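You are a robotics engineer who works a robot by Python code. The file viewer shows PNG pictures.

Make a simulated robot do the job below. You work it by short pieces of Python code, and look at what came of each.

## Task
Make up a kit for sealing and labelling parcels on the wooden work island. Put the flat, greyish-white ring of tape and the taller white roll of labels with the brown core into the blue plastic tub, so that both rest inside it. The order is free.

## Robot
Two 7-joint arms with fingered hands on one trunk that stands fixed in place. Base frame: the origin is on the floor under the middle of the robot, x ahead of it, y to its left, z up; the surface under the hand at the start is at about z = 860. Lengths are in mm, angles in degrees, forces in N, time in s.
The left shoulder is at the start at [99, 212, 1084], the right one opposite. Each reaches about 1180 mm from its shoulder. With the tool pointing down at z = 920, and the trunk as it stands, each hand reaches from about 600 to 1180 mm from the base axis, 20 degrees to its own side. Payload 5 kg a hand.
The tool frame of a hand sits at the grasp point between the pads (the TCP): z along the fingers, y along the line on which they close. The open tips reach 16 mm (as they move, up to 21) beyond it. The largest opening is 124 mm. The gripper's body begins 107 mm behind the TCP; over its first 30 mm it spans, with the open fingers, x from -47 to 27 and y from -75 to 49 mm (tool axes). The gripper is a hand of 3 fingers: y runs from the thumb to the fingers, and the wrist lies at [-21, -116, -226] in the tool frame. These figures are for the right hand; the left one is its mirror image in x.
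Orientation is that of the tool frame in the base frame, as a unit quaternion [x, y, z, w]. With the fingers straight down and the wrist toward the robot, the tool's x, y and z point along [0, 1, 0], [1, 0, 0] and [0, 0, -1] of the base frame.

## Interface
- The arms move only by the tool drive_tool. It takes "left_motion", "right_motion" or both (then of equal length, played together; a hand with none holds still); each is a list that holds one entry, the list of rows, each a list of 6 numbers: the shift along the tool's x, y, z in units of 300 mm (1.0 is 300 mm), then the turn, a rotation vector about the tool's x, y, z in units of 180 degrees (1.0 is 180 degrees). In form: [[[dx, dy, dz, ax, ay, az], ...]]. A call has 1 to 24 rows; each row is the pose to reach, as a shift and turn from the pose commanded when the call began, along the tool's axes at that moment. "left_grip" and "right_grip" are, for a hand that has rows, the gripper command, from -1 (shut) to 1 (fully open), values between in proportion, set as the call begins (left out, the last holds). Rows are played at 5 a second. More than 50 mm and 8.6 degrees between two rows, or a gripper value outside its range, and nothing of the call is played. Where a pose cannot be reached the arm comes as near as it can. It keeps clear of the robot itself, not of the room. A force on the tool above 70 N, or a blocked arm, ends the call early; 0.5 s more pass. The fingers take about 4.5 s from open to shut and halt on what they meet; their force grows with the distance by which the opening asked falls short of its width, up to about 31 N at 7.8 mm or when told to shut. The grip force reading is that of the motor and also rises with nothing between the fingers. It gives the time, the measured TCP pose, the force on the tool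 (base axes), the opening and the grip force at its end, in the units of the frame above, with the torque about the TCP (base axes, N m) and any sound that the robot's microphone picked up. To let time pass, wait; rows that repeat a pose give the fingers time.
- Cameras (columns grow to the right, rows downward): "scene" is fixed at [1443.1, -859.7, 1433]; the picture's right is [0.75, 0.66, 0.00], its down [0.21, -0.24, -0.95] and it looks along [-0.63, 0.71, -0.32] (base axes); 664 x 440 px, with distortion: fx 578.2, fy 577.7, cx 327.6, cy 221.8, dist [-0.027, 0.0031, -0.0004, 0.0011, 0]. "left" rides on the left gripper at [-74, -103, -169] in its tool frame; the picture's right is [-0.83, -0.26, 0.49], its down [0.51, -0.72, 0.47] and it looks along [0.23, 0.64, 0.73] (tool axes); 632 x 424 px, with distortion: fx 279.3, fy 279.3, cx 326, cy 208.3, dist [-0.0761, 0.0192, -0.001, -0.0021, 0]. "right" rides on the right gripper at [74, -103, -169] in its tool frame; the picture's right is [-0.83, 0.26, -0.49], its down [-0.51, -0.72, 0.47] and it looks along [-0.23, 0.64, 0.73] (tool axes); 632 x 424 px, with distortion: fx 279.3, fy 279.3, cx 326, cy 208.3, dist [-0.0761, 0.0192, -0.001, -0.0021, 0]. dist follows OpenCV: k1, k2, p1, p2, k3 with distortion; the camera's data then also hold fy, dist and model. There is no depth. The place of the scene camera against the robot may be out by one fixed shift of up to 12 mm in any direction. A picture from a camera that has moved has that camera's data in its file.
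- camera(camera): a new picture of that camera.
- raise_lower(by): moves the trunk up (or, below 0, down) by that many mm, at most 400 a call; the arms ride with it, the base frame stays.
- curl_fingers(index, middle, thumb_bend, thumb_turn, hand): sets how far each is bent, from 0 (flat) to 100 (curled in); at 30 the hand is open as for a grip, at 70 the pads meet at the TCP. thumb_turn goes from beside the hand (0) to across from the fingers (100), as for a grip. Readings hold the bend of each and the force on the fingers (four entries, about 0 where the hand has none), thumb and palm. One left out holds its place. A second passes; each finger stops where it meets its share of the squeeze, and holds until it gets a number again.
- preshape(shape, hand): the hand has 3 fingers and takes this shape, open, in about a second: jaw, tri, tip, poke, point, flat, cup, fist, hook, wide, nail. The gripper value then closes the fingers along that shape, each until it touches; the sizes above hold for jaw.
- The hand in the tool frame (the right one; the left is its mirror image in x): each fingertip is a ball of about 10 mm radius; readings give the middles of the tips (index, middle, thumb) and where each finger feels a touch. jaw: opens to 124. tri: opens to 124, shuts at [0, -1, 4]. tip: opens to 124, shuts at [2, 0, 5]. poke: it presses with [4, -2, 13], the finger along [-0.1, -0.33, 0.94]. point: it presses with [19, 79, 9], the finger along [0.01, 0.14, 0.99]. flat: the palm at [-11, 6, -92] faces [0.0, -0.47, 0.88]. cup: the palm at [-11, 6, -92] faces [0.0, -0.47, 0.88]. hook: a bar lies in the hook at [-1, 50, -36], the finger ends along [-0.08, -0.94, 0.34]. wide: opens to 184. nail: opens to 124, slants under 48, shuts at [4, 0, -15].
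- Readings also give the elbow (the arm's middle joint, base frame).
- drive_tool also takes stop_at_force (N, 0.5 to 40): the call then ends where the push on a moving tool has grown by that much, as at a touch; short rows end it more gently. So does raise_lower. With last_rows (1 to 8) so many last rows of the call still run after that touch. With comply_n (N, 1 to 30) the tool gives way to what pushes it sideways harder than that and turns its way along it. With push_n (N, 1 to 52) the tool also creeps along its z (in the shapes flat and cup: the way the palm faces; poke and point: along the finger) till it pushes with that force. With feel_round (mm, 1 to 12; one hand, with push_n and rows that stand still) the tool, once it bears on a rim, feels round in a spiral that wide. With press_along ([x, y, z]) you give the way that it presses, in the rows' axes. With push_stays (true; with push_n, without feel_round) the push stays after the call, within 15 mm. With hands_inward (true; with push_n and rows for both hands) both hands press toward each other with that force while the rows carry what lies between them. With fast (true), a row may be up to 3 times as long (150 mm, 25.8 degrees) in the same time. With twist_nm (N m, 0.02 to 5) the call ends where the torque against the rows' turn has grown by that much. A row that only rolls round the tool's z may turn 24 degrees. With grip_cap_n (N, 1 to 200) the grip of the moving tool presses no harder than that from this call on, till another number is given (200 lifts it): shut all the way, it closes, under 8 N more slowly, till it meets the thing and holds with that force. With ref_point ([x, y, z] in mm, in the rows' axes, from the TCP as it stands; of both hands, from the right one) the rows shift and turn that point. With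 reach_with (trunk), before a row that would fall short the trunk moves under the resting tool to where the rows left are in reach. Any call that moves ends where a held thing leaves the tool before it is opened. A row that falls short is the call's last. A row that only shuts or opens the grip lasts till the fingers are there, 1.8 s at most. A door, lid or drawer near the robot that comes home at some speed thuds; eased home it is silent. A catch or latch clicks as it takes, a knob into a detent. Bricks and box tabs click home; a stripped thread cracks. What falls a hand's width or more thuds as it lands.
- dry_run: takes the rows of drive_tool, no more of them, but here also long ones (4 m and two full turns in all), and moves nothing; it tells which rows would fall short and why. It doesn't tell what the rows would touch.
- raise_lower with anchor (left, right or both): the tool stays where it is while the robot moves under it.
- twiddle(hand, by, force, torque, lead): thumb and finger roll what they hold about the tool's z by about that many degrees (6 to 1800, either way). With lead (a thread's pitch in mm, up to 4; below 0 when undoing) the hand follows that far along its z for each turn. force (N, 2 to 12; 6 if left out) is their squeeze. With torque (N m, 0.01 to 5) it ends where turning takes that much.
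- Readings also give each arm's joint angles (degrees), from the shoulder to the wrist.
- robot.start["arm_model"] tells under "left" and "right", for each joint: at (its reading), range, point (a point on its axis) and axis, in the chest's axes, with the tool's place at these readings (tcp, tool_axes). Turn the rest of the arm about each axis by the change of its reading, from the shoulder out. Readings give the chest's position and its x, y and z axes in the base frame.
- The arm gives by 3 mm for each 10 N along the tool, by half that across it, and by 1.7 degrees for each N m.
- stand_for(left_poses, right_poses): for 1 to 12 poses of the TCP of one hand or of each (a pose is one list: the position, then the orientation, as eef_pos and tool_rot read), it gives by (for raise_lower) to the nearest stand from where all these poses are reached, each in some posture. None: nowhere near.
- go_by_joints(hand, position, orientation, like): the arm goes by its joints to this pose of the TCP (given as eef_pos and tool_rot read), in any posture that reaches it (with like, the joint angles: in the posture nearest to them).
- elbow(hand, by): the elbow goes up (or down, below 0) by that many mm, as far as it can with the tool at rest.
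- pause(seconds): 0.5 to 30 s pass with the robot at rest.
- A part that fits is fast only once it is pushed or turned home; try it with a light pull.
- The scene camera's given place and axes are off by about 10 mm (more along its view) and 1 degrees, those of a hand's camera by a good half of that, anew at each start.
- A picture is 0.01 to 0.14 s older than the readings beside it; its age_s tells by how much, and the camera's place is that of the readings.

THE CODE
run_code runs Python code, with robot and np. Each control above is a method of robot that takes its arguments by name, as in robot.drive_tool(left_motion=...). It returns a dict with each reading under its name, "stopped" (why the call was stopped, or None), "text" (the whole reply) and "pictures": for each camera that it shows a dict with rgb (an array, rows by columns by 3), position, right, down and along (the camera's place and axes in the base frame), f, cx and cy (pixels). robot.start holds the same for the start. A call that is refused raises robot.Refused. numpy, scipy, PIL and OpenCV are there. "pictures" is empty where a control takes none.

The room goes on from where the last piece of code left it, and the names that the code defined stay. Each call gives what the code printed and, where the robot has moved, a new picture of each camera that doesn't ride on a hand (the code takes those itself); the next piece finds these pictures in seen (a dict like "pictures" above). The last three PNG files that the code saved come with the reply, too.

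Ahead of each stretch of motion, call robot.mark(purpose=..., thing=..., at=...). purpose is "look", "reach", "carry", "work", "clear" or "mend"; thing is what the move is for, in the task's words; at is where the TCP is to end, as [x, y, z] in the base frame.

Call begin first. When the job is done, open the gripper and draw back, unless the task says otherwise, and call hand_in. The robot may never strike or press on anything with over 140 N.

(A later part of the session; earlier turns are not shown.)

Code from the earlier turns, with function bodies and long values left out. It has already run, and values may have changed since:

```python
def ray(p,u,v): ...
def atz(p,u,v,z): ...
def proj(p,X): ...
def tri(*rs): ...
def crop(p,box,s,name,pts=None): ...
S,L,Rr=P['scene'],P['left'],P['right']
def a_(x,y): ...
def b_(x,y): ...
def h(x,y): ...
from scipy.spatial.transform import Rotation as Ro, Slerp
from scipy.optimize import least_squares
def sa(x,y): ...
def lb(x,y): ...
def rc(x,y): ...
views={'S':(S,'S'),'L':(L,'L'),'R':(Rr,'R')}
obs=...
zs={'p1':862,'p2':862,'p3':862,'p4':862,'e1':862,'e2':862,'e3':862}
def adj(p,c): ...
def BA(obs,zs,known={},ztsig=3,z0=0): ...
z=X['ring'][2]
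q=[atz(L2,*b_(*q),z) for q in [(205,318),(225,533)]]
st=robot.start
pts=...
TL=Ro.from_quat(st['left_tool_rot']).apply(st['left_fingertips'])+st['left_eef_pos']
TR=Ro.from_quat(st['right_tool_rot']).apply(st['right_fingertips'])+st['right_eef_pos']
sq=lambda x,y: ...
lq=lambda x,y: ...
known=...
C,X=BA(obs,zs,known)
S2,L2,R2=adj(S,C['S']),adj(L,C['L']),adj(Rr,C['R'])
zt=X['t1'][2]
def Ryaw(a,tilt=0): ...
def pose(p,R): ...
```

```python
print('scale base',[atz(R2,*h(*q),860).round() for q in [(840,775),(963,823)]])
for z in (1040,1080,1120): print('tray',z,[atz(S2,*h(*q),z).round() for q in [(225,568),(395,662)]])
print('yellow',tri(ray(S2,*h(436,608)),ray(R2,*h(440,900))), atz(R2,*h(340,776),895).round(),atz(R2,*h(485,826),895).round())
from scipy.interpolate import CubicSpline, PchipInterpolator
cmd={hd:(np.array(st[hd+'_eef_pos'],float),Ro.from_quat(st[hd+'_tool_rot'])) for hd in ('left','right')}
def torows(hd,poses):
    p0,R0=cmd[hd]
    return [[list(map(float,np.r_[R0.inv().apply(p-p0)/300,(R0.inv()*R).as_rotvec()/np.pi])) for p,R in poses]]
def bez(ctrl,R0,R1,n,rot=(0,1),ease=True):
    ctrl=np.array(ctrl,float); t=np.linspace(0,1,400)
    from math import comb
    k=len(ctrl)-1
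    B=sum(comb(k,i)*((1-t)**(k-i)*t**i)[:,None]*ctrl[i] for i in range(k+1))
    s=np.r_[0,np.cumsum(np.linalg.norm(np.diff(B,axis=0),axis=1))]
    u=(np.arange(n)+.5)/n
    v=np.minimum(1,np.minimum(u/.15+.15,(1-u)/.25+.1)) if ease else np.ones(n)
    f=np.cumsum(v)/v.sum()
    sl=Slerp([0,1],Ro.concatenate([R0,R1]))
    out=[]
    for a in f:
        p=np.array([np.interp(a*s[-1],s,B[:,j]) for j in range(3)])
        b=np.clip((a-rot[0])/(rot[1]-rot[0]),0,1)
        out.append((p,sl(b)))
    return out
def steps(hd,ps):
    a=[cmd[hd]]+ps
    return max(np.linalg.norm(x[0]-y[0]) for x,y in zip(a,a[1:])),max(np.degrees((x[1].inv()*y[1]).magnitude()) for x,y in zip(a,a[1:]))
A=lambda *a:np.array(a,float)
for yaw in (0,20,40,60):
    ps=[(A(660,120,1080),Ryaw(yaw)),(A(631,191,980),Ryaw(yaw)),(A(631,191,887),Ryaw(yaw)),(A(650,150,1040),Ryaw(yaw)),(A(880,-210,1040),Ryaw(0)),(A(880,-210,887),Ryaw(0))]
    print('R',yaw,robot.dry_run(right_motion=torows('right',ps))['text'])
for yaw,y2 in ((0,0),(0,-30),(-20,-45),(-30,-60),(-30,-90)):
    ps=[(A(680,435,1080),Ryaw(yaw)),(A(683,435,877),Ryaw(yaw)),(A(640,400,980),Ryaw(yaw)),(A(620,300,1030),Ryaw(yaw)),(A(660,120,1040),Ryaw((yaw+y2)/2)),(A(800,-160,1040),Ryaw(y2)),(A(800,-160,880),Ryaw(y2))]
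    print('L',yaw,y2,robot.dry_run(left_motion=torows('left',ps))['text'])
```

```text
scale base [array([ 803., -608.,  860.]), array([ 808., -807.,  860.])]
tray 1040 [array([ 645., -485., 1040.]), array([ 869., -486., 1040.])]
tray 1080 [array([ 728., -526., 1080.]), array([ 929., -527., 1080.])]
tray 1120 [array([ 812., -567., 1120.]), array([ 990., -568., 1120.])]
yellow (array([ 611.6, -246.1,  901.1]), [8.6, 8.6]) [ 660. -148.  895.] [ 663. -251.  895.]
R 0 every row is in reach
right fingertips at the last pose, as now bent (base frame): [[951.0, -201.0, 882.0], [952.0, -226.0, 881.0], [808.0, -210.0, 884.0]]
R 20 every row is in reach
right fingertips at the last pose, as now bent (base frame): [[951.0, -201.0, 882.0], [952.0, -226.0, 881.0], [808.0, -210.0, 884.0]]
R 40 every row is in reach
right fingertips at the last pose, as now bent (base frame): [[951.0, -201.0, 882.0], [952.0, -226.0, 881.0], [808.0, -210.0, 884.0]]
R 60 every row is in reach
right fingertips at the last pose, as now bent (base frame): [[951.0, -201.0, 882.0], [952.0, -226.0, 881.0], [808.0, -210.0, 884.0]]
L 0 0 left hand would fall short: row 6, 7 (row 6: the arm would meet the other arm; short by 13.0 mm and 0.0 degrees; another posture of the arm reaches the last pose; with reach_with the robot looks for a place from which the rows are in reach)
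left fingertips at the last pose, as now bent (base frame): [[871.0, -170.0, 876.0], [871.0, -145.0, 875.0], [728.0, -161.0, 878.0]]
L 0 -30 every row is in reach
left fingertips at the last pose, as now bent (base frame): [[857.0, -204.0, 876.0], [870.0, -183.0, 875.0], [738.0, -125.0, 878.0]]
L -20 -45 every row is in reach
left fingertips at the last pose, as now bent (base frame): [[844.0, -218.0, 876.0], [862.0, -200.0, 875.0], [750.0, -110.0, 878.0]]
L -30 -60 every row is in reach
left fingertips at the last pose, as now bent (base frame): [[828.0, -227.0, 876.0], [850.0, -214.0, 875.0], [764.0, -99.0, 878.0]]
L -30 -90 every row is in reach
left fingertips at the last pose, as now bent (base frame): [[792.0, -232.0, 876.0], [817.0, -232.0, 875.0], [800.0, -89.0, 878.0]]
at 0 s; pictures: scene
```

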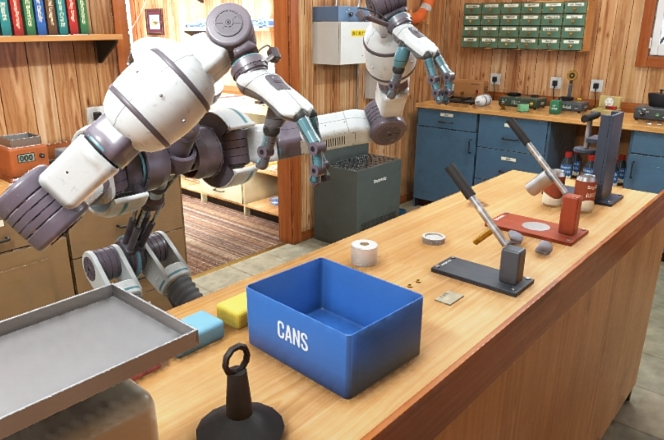

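```python
tubc=A(843,-177); ta=np.radians(-2.7); half=A(122,92)
def rot2(a): return np.array([[np.cos(a),-np.sin(a)],[np.sin(a),np.cos(a)]])
def wall(pts): return (half-np.abs((pts-tubc)@rot2(ta))).min()
def foot(c,yaw,m,low=False):
    q=A([70,-30],[70,24],[70,0],[40,-28],[40,21],[-62,-14],[-62,14],[-40,14],[-40,-14]) if low else A([78,-37],[78,31],[-68,-20],[-68,20],[-50,-35],[0,-37],[0,34])
    return (q*[1,m])@rot2(np.radians(yaw)).T+c
from scipy.optimize import differential_evolution
for yr in (0,15,30):
  for yl in (0,-20,-35,-50,-70):
    def f(x):
        a,b=x[:2],x[2:]
        return -min(wall(foot(a,yr,1)),wall(foot(b,yl,-1)),np.linalg.norm(foot(b,yl,-1,True)-a,axis=1).min()-34,np.linalg.norm(a-b)-66)
    s=differential_evolution(f,[(740,950),(-260,-100)]*2,seed=0,tol=1e-3,popsize=25)
    print(yr,yl,s.x.round(),round(-s.fun,1))
```

```text
0 0 [ 814. -140.  862. -214.] 22.0
0 -20 [ 871. -137.  807. -198.] 16.6
0 -35 [ 804. -214.  864. -158.] 16.0
0 -50 [ 871. -137.  798. -173.] 15.9
0 -70 [ 805. -201.  881. -172.] 14.8
15 0 [ 819. -204.  871. -142.] 15.1
15 -20 [ 806. -204.  866. -149.] 15.0
15 -35 [ 804. -205.  867. -156.] 13.6
15 -50 [ 804. -205.  872. -163.] 13.6
15 -70 [ 865. -158.  783. -167.] 14.8
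30 0 [ 808. -164.  860. -223.] 12.5
30 -20 [ 802. -196.  867. -149.] 14.2
30 -35 [ 801. -198.  867. -155.] 12.9
30 -50 [ 801. -197.  872. -163.] 13.1
30 -70 [ 806. -195.  885. -172.] 14.8
at 0 s; pictures: none, as the robot has not moved
```

```python
def go(hd,ps,grip=None,**kw):
    a={hd+'_motion':torows(hd,ps)}
    if grip is not None: a[hd+'_grip']=float(grip)
    r=robot.drive_tool(**a,**kw)
    if r['stopped']: cmd[hd]=(np.array(r[hd+'_eef_pos'],float),Ro.from_quat(r[hd+'_tool_rot']))
    else: cmd[hd]=ps[-1]
    other='left' if hd=='right' else 'right'
    print('\n'.join(l for l in r['text'].split('\n') if not l.startswith(other+'_')))
    return r
G=lambda w:w/62-1
Rg=Ryaw(30)
ps=bez([cmd['right'][0],[700,-20,1150],[631,191,1110],[631,191,965]],cmd['right'][1],Rg,16,rot=(0,.85))
print(steps('right',ps)); d=robot.dry_run(right_motion=torows('right',ps))['text']; print(d)
if d.startswith('every'):
    robot.mark(purpose='reach',thing='white roll of labels',at=[631,191,888])
    r=go('right',ps,G(104))
    p=robot.camera(camera='right')['pictures']['right']; R_1=p
    q=adj(p,C['R']); th=np.linspace(0,2*np.pi,36)
    circ=lambda c,r:np.array(c)+np.c_[r*np.cos(th),r*np.sin(th),0*th]
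    crop(q,(0,0,632,424),2,'b.png',proj(q,np.r_[circ(X['roll'],33.5),[X['roll']]]))
```

```text
(np.float64(36.50252826340075), np.float64(2.6150167544352265))
every row is in reach
right fingertips at the last pose, as now bent (base frame): [[687.0, 234.0, 961.0], [700.0, 212.0, 960.0], [568.0, 154.0, 963.0]]
time: 3.6
right_eef_pos: [630.5, 190.4, 964.2]
right_tool_rot: [0.499, 0.867, -0.001, -0.001]
right_wrist_force: [-0.2, -0.3, -0.1]
right_wrist_torque: [0.03, 0.01, 0.02]
right_opening: 105.2
right_grip_force: 0.0
right_shape: jaw
right_bend: [36.0, 36.0, 36.0, 98.0]
right_finger forces: [0.1, 0.0, 0.1, 0.0, 0.1, 0.0]
right_fingertips: [[9.8, 61.8, 5.5], [-16.6, 61.9, 5.3], [-0.5, -63.1, 4.4]]
right_joint angles: [123.6, 16.2, -73.9, 114.5, -119.8, 89.6, -116.1]
right_elbow: [571.2, -312.5, 1073.9]
right joints allow a turn about the tool's z of: [310.0, -40.0]
trunk travel left (down, up): [-273.0, 290.0]
chest position: [82.4, -1.1, 1097.1]
chest axes: [[0.8066, 0.0, -0.5911], [0.0, 1.0, -0.0001], [0.5911, 0.0001, 0.8066]]
at 4 s; pictures: scene, b.png
```

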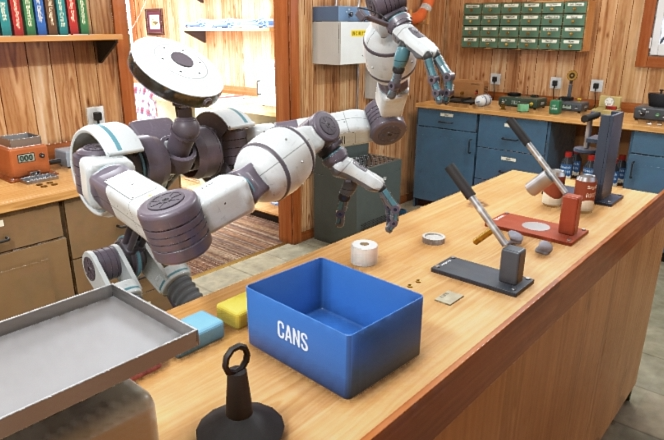

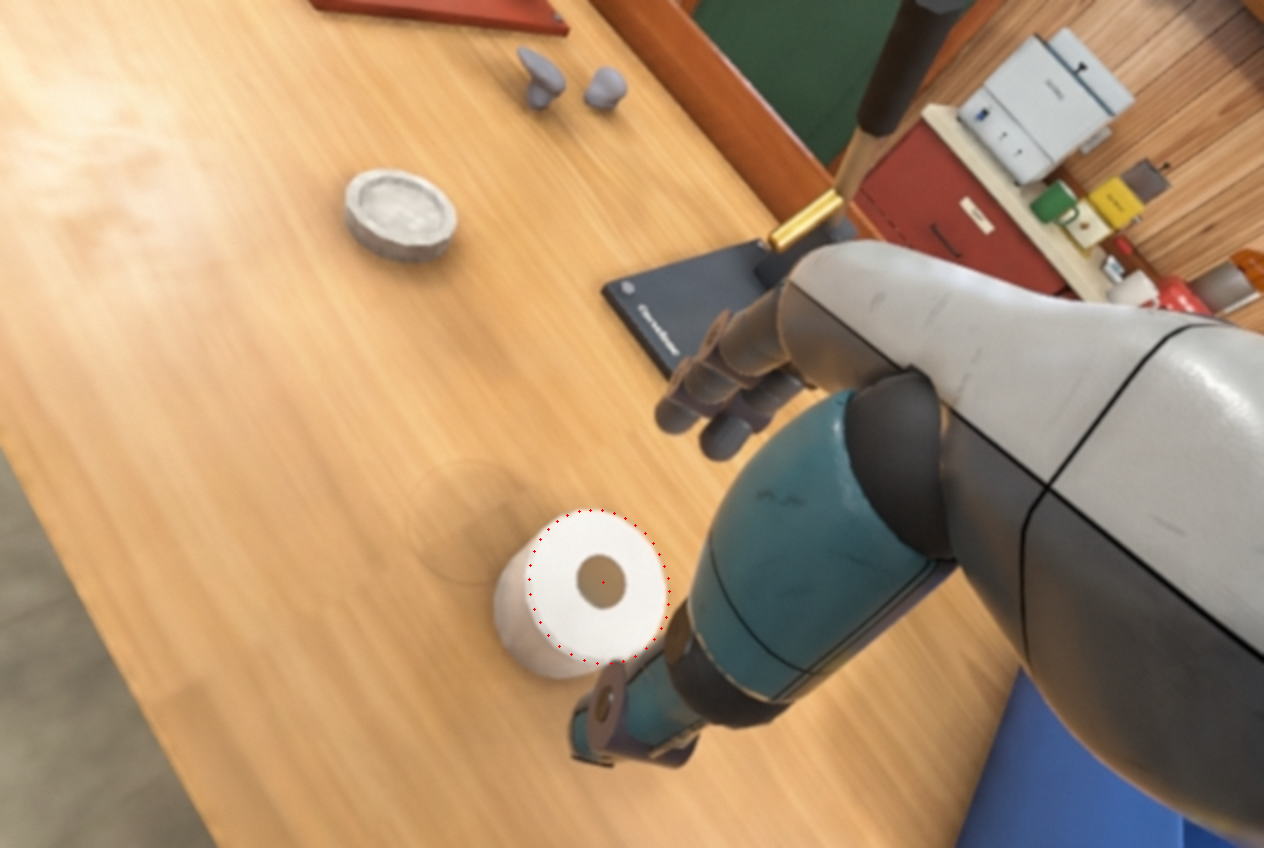

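```python
q=adj(R_1,C['R']); print(atz(q,*h(601,581),910), tri(ray(q,*h(401,208)),ray(L2,*b_(212,424)),ray(S2,*a_(988,211))))
gp=A(630.5,191.5,892)-Rg.apply([-2,.5,0])
ps=bez([cmd['right'][0],gp],Rg,Rg,5)
r=go('right',ps)
if not r['stopped']:
    r=go('right',[cmd['right']],-1,grip_cap_n=15)
    p=robot.camera(camera='right')['pictures']['right']; crop(p,(0,0,632,424),2,'b.png')
```

```text
[630.30470031 191.99012753 910.        ] (array([681.6, 437.1, 874.5]), [2.6, 2.5, 1.4])
time: 5.1
right_eef_pos: [629.8, 193.0, 891.7]
right_tool_rot: [0.499, 0.867, -0.001, -0.001]
right_wrist_force: [0.3, -0.7, -0.8]
right_wrist_torque: [0.0, -0.01, 0.0]
right_opening: 105.2
right_grip_force: 0.0
right_shape: jaw
right_bend: [36.0, 36.0, 36.0, 98.0]
right_finger forces: [0.0, 0.1, 0.0, 0.1, 0.0, 0.1]
right_fingertips: [[9.8, 61.8, 5.5], [-16.6, 61.9, 5.3], [-0.5, -63.1, 4.4]]
right_joint angles: [119.0, 17.0, -78.7, 115.7, -126.3, 86.1, -114.6]
right_elbow: [566.1, -320.1, 1033.7]
right joints allow a turn about the tool's z of: [320.0, -40.0]
trunk travel left (down, up): [-273.0, 290.0]
chest position: [82.4, 0.5, 1096.9]
chest axes: [[0.8067, 0.0, -0.5909], [0.0, 1.0, -0.0001], [0.5909, 0.0001, 0.8067]]
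time: 9.2
right_eef_pos: [629.9, 192.8, 891.8]
right_tool_rot: [0.499, 0.867, -0.001, -0.001]
right_wrist_force: [0.1, 0.1, -1.1]
right_mean force: [0.03, -0.09, 0.07]
right_wrist_torque: [-0.01, -0.01, -0.02]
right_opening: 0.1
right_grip_force: 6.3
right_shape: jaw
right_bend: [70.0, 71.0, 70.0, 100.0]
right_finger forces: [0.1, 0.0, 0.0, 0.1, 0.0, 0.0]
right_fingertips: [[8.5, 6.2, 6.3], [-15.4, 5.0, 4.9], [0.1, -8.8, 3.7]]
right_joint angles: [119.0, 17.0, -78.7, 115.7, -126.3, 86.1, -114.5]
right_elbow: [566.1, -320.1, 1033.7]
right joints allow a turn about the tool's z of: [320.0, -40.0]
trunk travel left (down, up): [-273.0, 290.0]
chest position: [82.5, 0.4, 1096.8]
chest axes: [[0.8067, 0.0, -0.591], [0.0, 1.0, 0.0], [0.591, 0.0, 0.8067]]
at 10 s; pictures: scene, b.png
```

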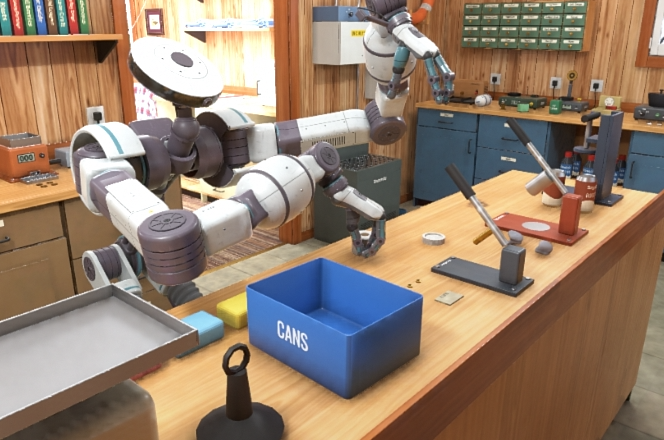

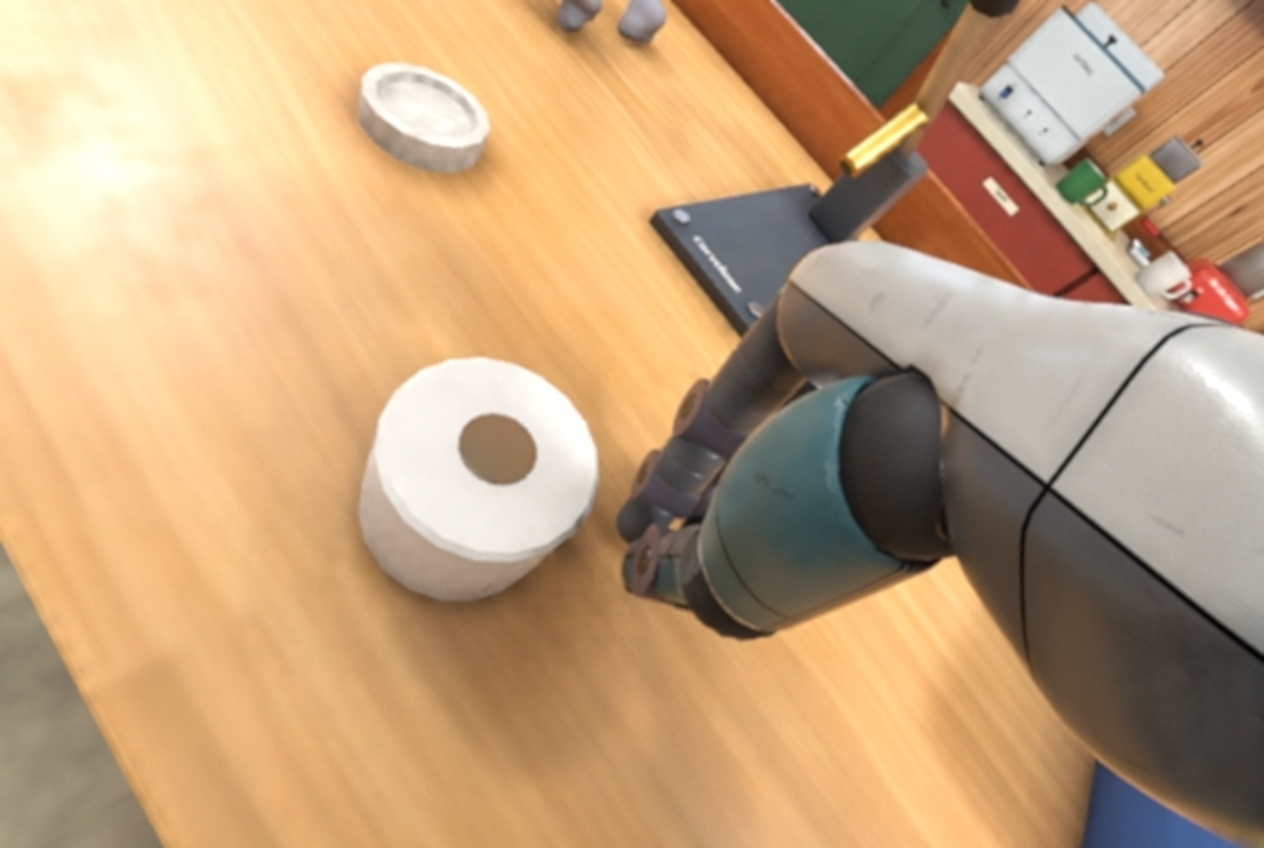

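```python
R_2=p; q2=adj(R_2,C['R'])
c2=atz(q2,*h(497,448),910); print(c2, Rg.inv().apply(c2-r['right_eef_pos']))
T=Ro.from_quat(r['right_tool_rot']).apply(r['right_fingertips'])+r['right_eef_pos']
crop(q2,(160,160,400,330),5,'b.png',proj(q2,np.r_[circ(c2,33.5),circ(c2-[0,0,50],33.5),T]))
s=adj(seen['scene'],C['S']); crop(s,(320,190,460,280),9,'a.png',proj(s,np.r_[circ(c2,33.5),T]))
l=adj(robot.camera(camera='left')['pictures']['left'],C['L']); crop(l,(340,220,632,424),4,'c.png',proj(l,np.r_[circ(c2,33.5),T]))
print(r['text'])
```

```text
[587.69057578 247.99202969 910.        ] [ 68.90241191  -8.95841881 -18.2       ]
time: 9.2
left_eef_pos: [675.5, 325.7, 1267.5]
left_tool_rot: [0.707, 0.707, 0.0, 0.0]
left_wrist_force: [0.1, 0.9, -0.1]
left_mean force: [0.0, -0.08, 0.01]
left_wrist_torque: [0.02, -0.02, 0.03]
left_opening: 123.4
left_grip_force: 0.1
left_shape: jaw
left_bend: [30.0, 30.0, 30.0, 97.0]
left_finger forces: [0.0, 0.0, 0.0, 0.0, 0.0, 0.0]
left_fingertips: [[-9.5, 71.5, 3.8], [17.1, 71.3, 4.6], [-0.4, -71.4, 1.6]]
left_joint angles: [133.4, 52.7, -42.8, 102.9, 76.4, -115.1, 39.8]
left_elbow: [404.9, 576.6, 1150.5]
right_eef_pos: [629.9, 192.8, 891.8]
right_tool_rot: [0.499, 0.867, -0.001, -0.001]
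right_wrist_force: [0.1, 0.1, -1.1]
right_mean force: [0.03, -0.09, 0.07]
right_wrist_torque: [-0.01, -0.01, -0.02]
right_opening: 0.1
right_grip_force: 6.3
right_shape: jaw
right_bend: [70.0, 71.0, 70.0, 100.0]
right_finger forces: [0.1, 0.0, 0.0, 0.1, 0.0, 0.0]
right_fingertips: [[8.5, 6.2, 6.3], [-15.4, 5.0, 4.9], [0.1, -8.8, 3.7]]
right_joint angles: [119.0, 17.0, -78.7, 115.7, -126.3, 86.1, -114.5]
right_elbow: [566.1, -320.1, 1033.7]
right joints allow a turn about the tool's z of: [320.0, -40.0]
trunk travel left (down, up): [-273.0, 290.0]
chest position: [82.5, 0.4, 1096.8]
chest axes: [[0.8067, 0.0, -0.591], [0.0, 1.0, 0.0], [0.591, 0.0, 0.8067]]
at 12 s; pictures: b.png, a.png, c.png
```

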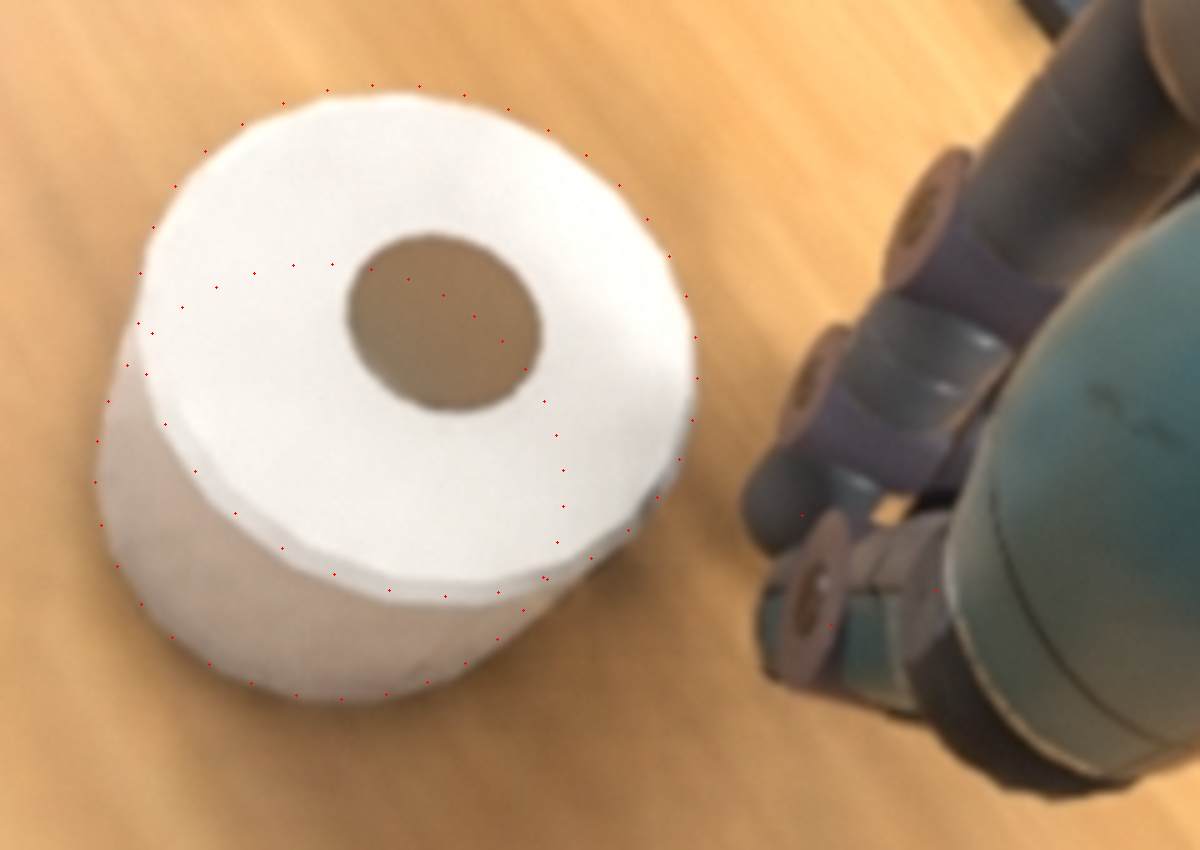

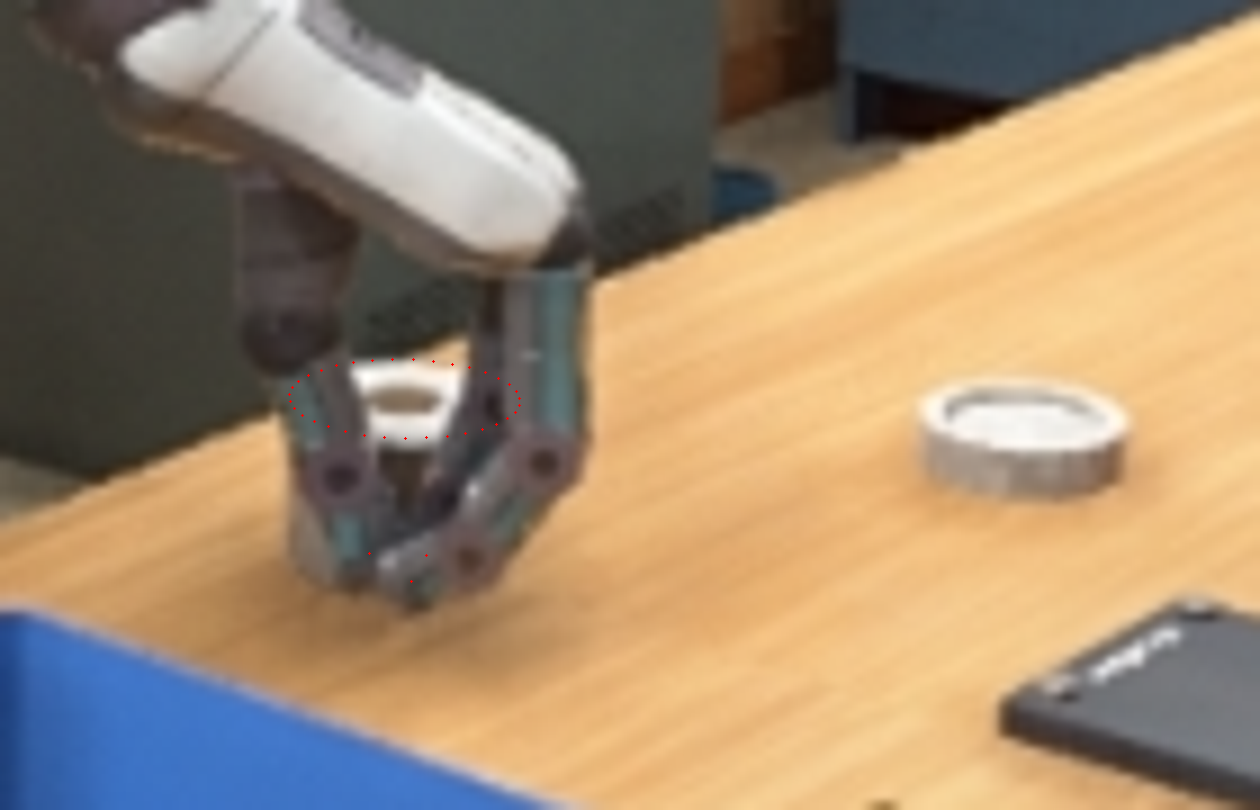

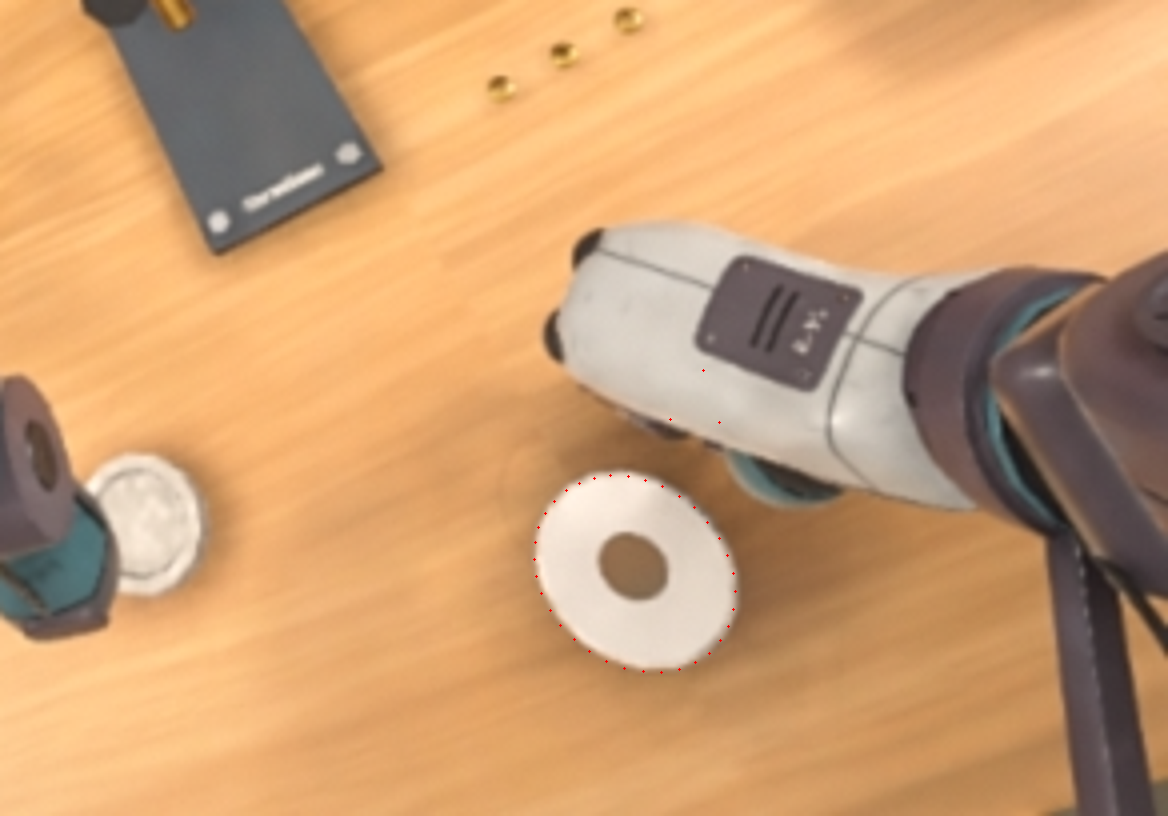

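```python
gp=A(c2[0],c2[1],899)-Rg.apply([-3.5,.5,0])
robot.mark(purpose='mend',thing='white roll of labels',at=list(map(float,gp)))
p0=cmd['right'][0]
print(robot.dry_run(right_motion=torows('right',[(gp,Rg)]))['text'])
p1=p0+Rg.apply([0,-8,-6])
r=go('right',bez([p0,p1],Rg,Rg,14,ease=False),G(94))
if r['right_opening']>84:
    r=go('right',bez([p1,gp],Rg,Rg,6))
    p=robot.camera(camera='right')['pictures']['right']; q=adj(p,C['R'])
    T=Ro.from_quat(r['right_tool_rot']).apply(r['right_fingertips'])+r['right_eef_pos']
    crop(q,(220,160,460,390),4,'b.png',proj(q,np.r_[circ(c2,33.5),T]))
```

```text
every row is in reach
right fingertips at the last pose, as now bent (base frame): [[586.0, 260.0, 894.0], [596.0, 239.0, 895.0], [577.0, 245.0, 895.0]]
time: 15.5
right_eef_pos: [621.6, 188.4, 899.0]
right_tool_rot: [0.499, 0.867, -0.001, -0.001]
right_wrist_force: [-0.5, 0.0, -0.4]
right_wrist_torque: [-0.01, 0.04, 0.0]
right_opening: 94.9
right_grip_force: 0.0
right_shape: jaw
right_bend: [40.0, 40.0, 39.0, 99.0]
right_finger forces: [0.0, 0.0, 0.0, 0.0, 0.1, 0.0]
right_fingertips: [[8.5, 57.8, 5.4], [-15.8, 55.9, 4.8], [0.2, -57.8, 3.9]]
right_joint angles: [119.3, 17.5, -78.3, 117.2, -125.7, 86.9, -113.8]
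right_elbow: [565.1, -323.7, 1033.7]
right joints allow a turn about the tool's z of: [310.0, -40.0]
trunk travel left (down, up): [-273.0, 290.0]
chest position: [82.5, 0.4, 1096.8]
chest axes: [[0.8067, 0.0, -0.591], [0.0, 1.0, 0.0], [0.591, 0.0, 0.8067]]
time: 17.1
right_eef_pos: [585.2, 248.9, 898.8]
right_tool_rot: [0.499, 0.867, -0.001, -0.001]
right_wrist_force: [-0.1, 0.5, -0.1]
right_wrist_torque: [-0.01, -0.02, -0.01]
right_opening: 94.9
right_grip_force: 0.0
right_shape: jaw
right_bend: [40.0, 40.0, 39.0, 99.0]
right_finger forces: [0.0, 0.0, 0.1, 0.0, 0.0, 0.0]
right_fingertips: [[8.5, 57.8, 5.4], [-15.8, 55.9, 4.8], [0.2, -57.8, 3.9]]
right_joint angles: [119.8, 9.4, -79.2, 115.4, -127.2, 90.5, -108.6]
right_elbow: [574.6, -254.8, 1039.3]
right joints allow a turn about the tool's z of: [310.0, -50.0]
trunk travel left (down, up): [-273.0, 290.0]
chest position: [82.6, 0.4, 1096.6]
chest axes: [[0.8066, 0.0, -0.5912], [0.0, 1.0, 0.0], [0.5912, 0.0, 0.8066]]
at 17 s; pictures: scene, b.png
```

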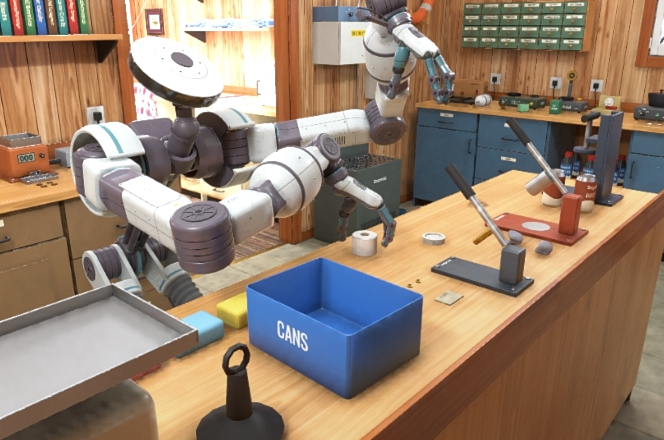

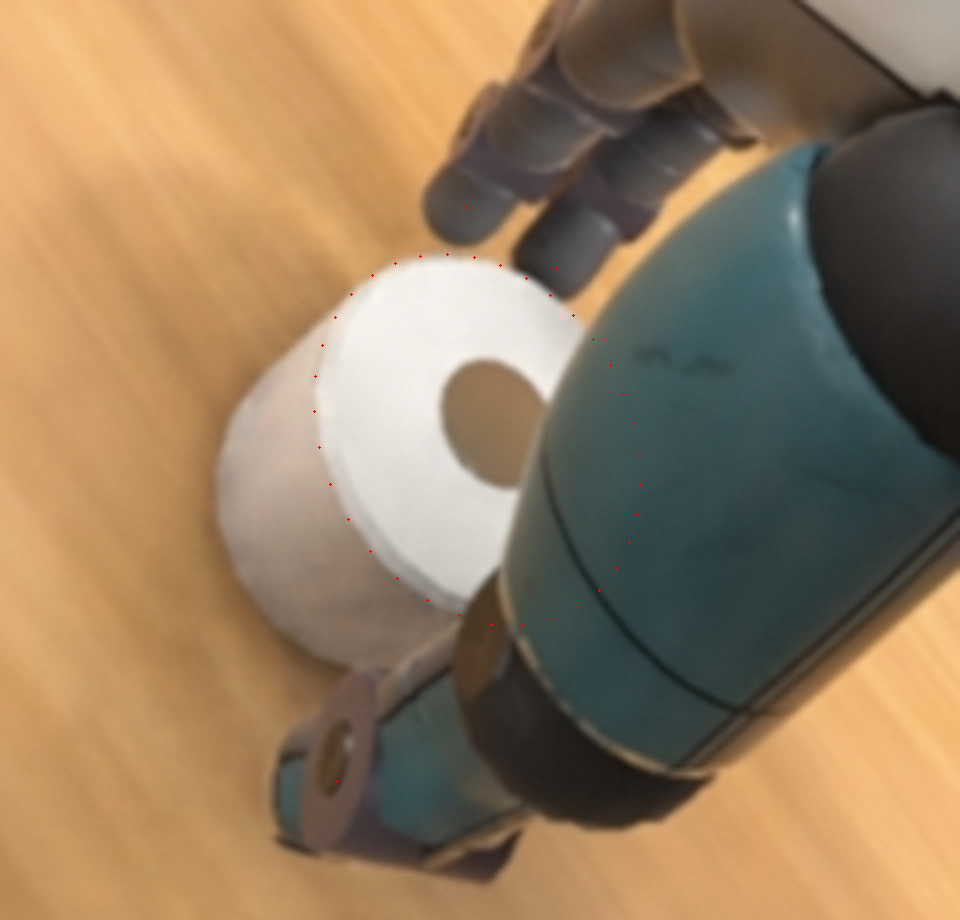

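```python
def look(hd,c=None,rad=33.5,name='b.png'):
    q=adj(robot.camera(camera=hd)['pictures'][hd],C[hd[0].upper()])
    T=Ro.from_quat(r[hd+'_tool_rot']).apply(r[hd+'_fingertips'])+r[hd+'_eef_pos']
    crop(q,(220,160,460,390) if hd=='right' else (192,160,432,390),4,name,proj(q,np.r_[circ(c,rad),T] if c is not None else T))
    return q
r=go('right',[cmd['right']],G(61))
q=look('right',c2)
```

```text
time: 18.8
right_eef_pos: [585.1, 248.9, 898.5]
right_tool_rot: [0.499, 0.867, -0.001, -0.002]
right_wrist_force: [0.0, 0.5, 0.0]
right_mean force: [-0.03, 0.05, 0.26]
right_wrist_torque: [0.01, -0.02, -0.03]
right_opening: 60.8
right_grip_force: 4.0
right_shape: jaw
right_bend: [51.0, 50.0, 51.0, 100.0]
right_finger forces: [5.2, 2.8, 0.0, 0.0, 7.5, 0.1]
right_fingertips: [[7.5, 39.7, 4.6], [-15.1, 41.0, 6.0], [0.9, -41.6, 3.5]]
right_touch: [[4.3, 33.1, 5.2], [-13.7, 33.0, 5.2], [-2.2, -32.2, 4.7]]
right_joint angles: [119.7, 9.5, -79.3, 115.5, -127.3, 90.4, -108.6]
right_elbow: [578.1, -253.9, 1038.8]
right joints allow a turn about the tool's z of: [310.0, -50.0]
trunk travel left (down, up): [-273.0, 290.0]
chest position: [82.6, 0.4, 1096.6]
chest axes: [[0.8065, 0.0, -0.5912], [0.0, 1.0, 0.0], [0.5912, 0.0, 0.8065]]
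at 19 s; pictures: scene, b.png
```

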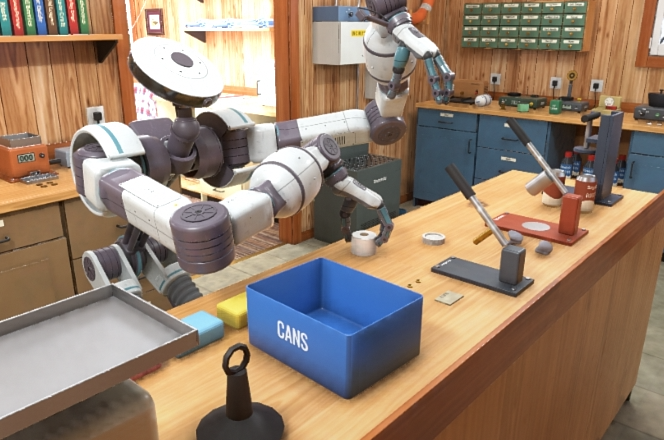

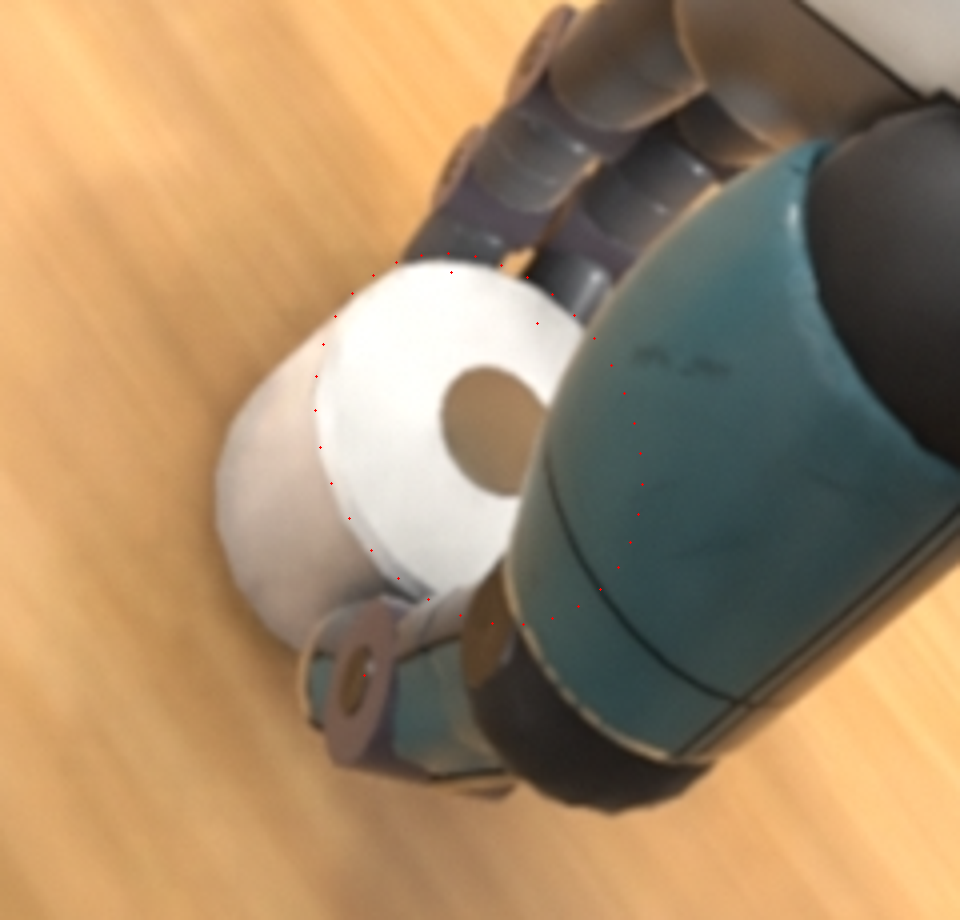

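```python
Rp=Ryaw(-2)
p0=cmd['right'][0]; pl=A(812,-210,903)
ps=bez([p0,p0+[0,0,130],[590,200,1090],[700,-40,1070],[pl[0]-10,pl[1]+20,1075],[pl[0],pl[1],1040]],Rg,Rp,20,rot=(.15,.95))
print(steps('right',ps)); print([p.round().tolist() for p,_ in ps])
d=robot.dry_run(right_motion=torows('right',ps))['text']; print(d)
rr=robot.camera(camera='right'); print(rr.get('right_finger forces'),rr.get('right_opening'))
if d.startswith('every') and (rr.get('right_finger forces') or [9]*6)[4]>5:
    robot.mark(purpose='carry',thing='white roll of labels',at=list(map(float,pl)))
    r=go('right',ps)
    q=adj(robot.camera(camera='right')['pictures']['right'],C['R']); R_3=q
    cor=A([973.5,-87],[723,-76],[713,-266],[964,-279])
    rim=np.array([np.r_[cor[i]*(1-t)+cor[(i+1)%4]*t,z] for z in (980,863) for i in range(4) for t in np.linspace(0,1,20)])
    crop(q,(0,0,632,424),2,'b.png',proj(q,rim))
```

```text
(np.float64(36.2508914635399), np.float64(2.3598820058997276))
[[586.0, 251.0, 910.0], [586.0, 249.0, 934.0], [588.0, 241.0, 969.0], [593.0, 224.0, 1000.0], [603.0, 198.0, 1024.0], [615.0, 168.0, 1040.0], [628.0, 136.0, 1051.0], [643.0, 104.0, 1058.0], [658.0, 72.0, 1063.0], [674.0, 39.0, 1066.0], [690.0, 7.0, 1068.0], [707.0, -25.0, 1069.0], [724.0, -57.0, 1069.0], [742.0, -89.0, 1067.0], [759.0, -121.0, 1065.0], [777.0, -152.0, 1062.0], [792.0, -176.0, 1057.0], [803.0, -194.0, 1052.0], [810.0, -206.0, 1045.0], [812.0, -210.0, 1040.0]]
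every row is in reach
right fingertips at the last pose, as now bent (base frame): [[852.0, -204.0, 1034.0], [852.0, -227.0, 1034.0], [770.0, -209.0, 1036.0]]
None None
time: 23.3
right_eef_pos: [811.3, -208.4, 1039.7]
right_tool_rot: [0.719, 0.695, -0.002, -0.002]
right_wrist_force: [-1.0, 0.0, -0.6]
right_wrist_torque: [-0.01, -0.02, 0.0]
right_opening: 61.6
right_grip_force: 1.8
right_shape: jaw
right_bend: [50.0, 50.0, 49.0, 100.0]
right_finger forces: [1.6, 1.2, 0.0, 0.0, 2.4, 0.0]
right_fingertips: [[8.8, 39.7, 4.2], [-15.1, 41.0, 6.0], [0.3, -43.4, 4.2]]
right_touch: [[4.5, 32.2, 4.7], [-13.0, 31.9, 4.7], [-2.3, -34.1, 4.3]]
right_joint angles: [126.5, 48.5, -67.8, 103.9, -114.9, 90.3, -127.5]
right_elbow: [440.3, -547.6, 1099.0]
right joints allow a turn about the tool's z of: [260.0, -40.0]
trunk travel left (down, up): [-273.0, 290.0]
chest position: [82.9, -0.5, 1095.6]
chest axes: [[0.8061, -0.0001, -0.5917], [0.0001, 1.0, 0.0], [0.5917, 0.0, 0.8061]]
at 23 s; pictures: scene, b.png
```

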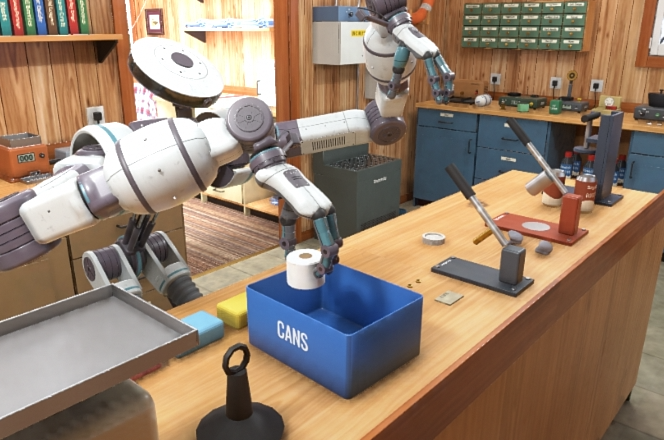

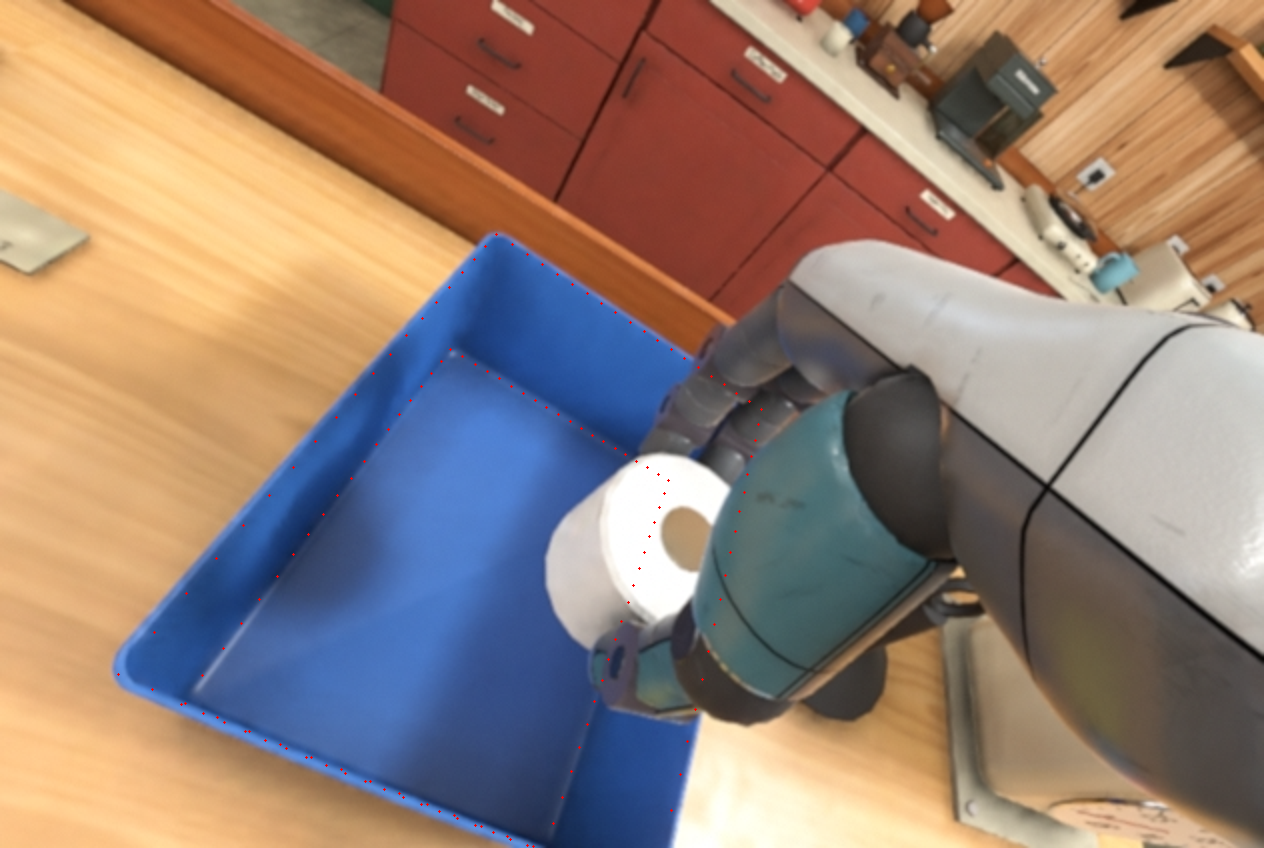

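```python
r=go('right',bez([cmd['right'][0],[812,-210,911]],Rp,Rp,8))
if not r['stopped']:
    r=go('right',bez([cmd['right'][0],[812,-210,899]],Rp,Rp,5,ease=False),stop_at_force=2)
q=look('right')
```

```text
time: 25.4
right_eef_pos: [810.0, -209.4, 910.3]
right_tool_rot: [0.719, 0.695, -0.003, -0.002]
right_wrist_force: [0.1, -1.1, -0.7]
right_wrist_torque: [0.01, -0.02, -0.02]
right_opening: 61.1
right_grip_force: 1.5
right_shape: jaw
right_bend: [51.0, 50.0, 50.0, 100.0]
right_finger forces: [1.7, 1.3, 0.0, 0.1, 2.9, 0.1]
right_fingertips: [[8.8, 39.7, 4.2], [-15.1, 41.0, 6.0], [0.3, -43.4, 4.2]]
right_touch: [[6.3, 31.1, 4.4], [-14.2, 31.5, 3.9], [-1.5, -33.4, 3.6]]
right_joint angles: [117.2, 51.3, -72.0, 108.3, -122.8, 81.9, -123.2]
right_elbow: [422.9, -564.9, 1044.7]
right joints allow a turn about the tool's z of: [310.0, -40.0]
trunk travel left (down, up): [-273.0, 290.0]
chest position: [82.8, 0.2, 1097.7]
chest axes: [[0.8066, 0.0, -0.591], [0.0, 1.0, 0.0], [0.591, 0.0, 0.8066]]
time: 26.9
right_eef_pos: [810.7, -209.5, 901.5]
right_tool_rot: [0.719, 0.695, -0.003, -0.002]
right_wrist_force: [-0.7, -0.5, -0.1]
right_wrist_torque: [0.0, 0.01, 0.0]
right_opening: 61.8
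right_grip_force: 3.4
right_shape: jaw
right_bend: [51.0, 50.0, 50.0, 100.0]
right_finger forces: [1.7, 1.5, 0.0, 0.1, 3.0, 0.1]
right_fingertips: [[9.1, 38.2, 4.6], [-16.3, 40.2, 5.1], [0.7, -42.5, 2.7]]
right_touch: [[4.8, 32.5, 4.8], [-13.9, 32.2, 5.3], [-2.7, -34.3, 2.9]]
right_joint angles: [116.6, 51.4, -72.2, 108.2, -123.3, 81.3, -123.2]
right_elbow: [423.0, -561.9, 1041.1]
right joints allow a turn about the tool's z of: [310.0, -40.0]
trunk travel left (down, up): [-274.0, 290.0]
chest position: [82.7, 0.2, 1097.7]
chest axes: [[0.8067, 0.0, -0.591], [0.0, 1.0, 0.0], [0.591, 0.0, 0.8067]]
stopped in row 5 (right hand): the force on the tool changed by as much as was asked; the commanded pose now lies on the row's line, as far along as the tool got
at 27 s; pictures: scene, b.png
```

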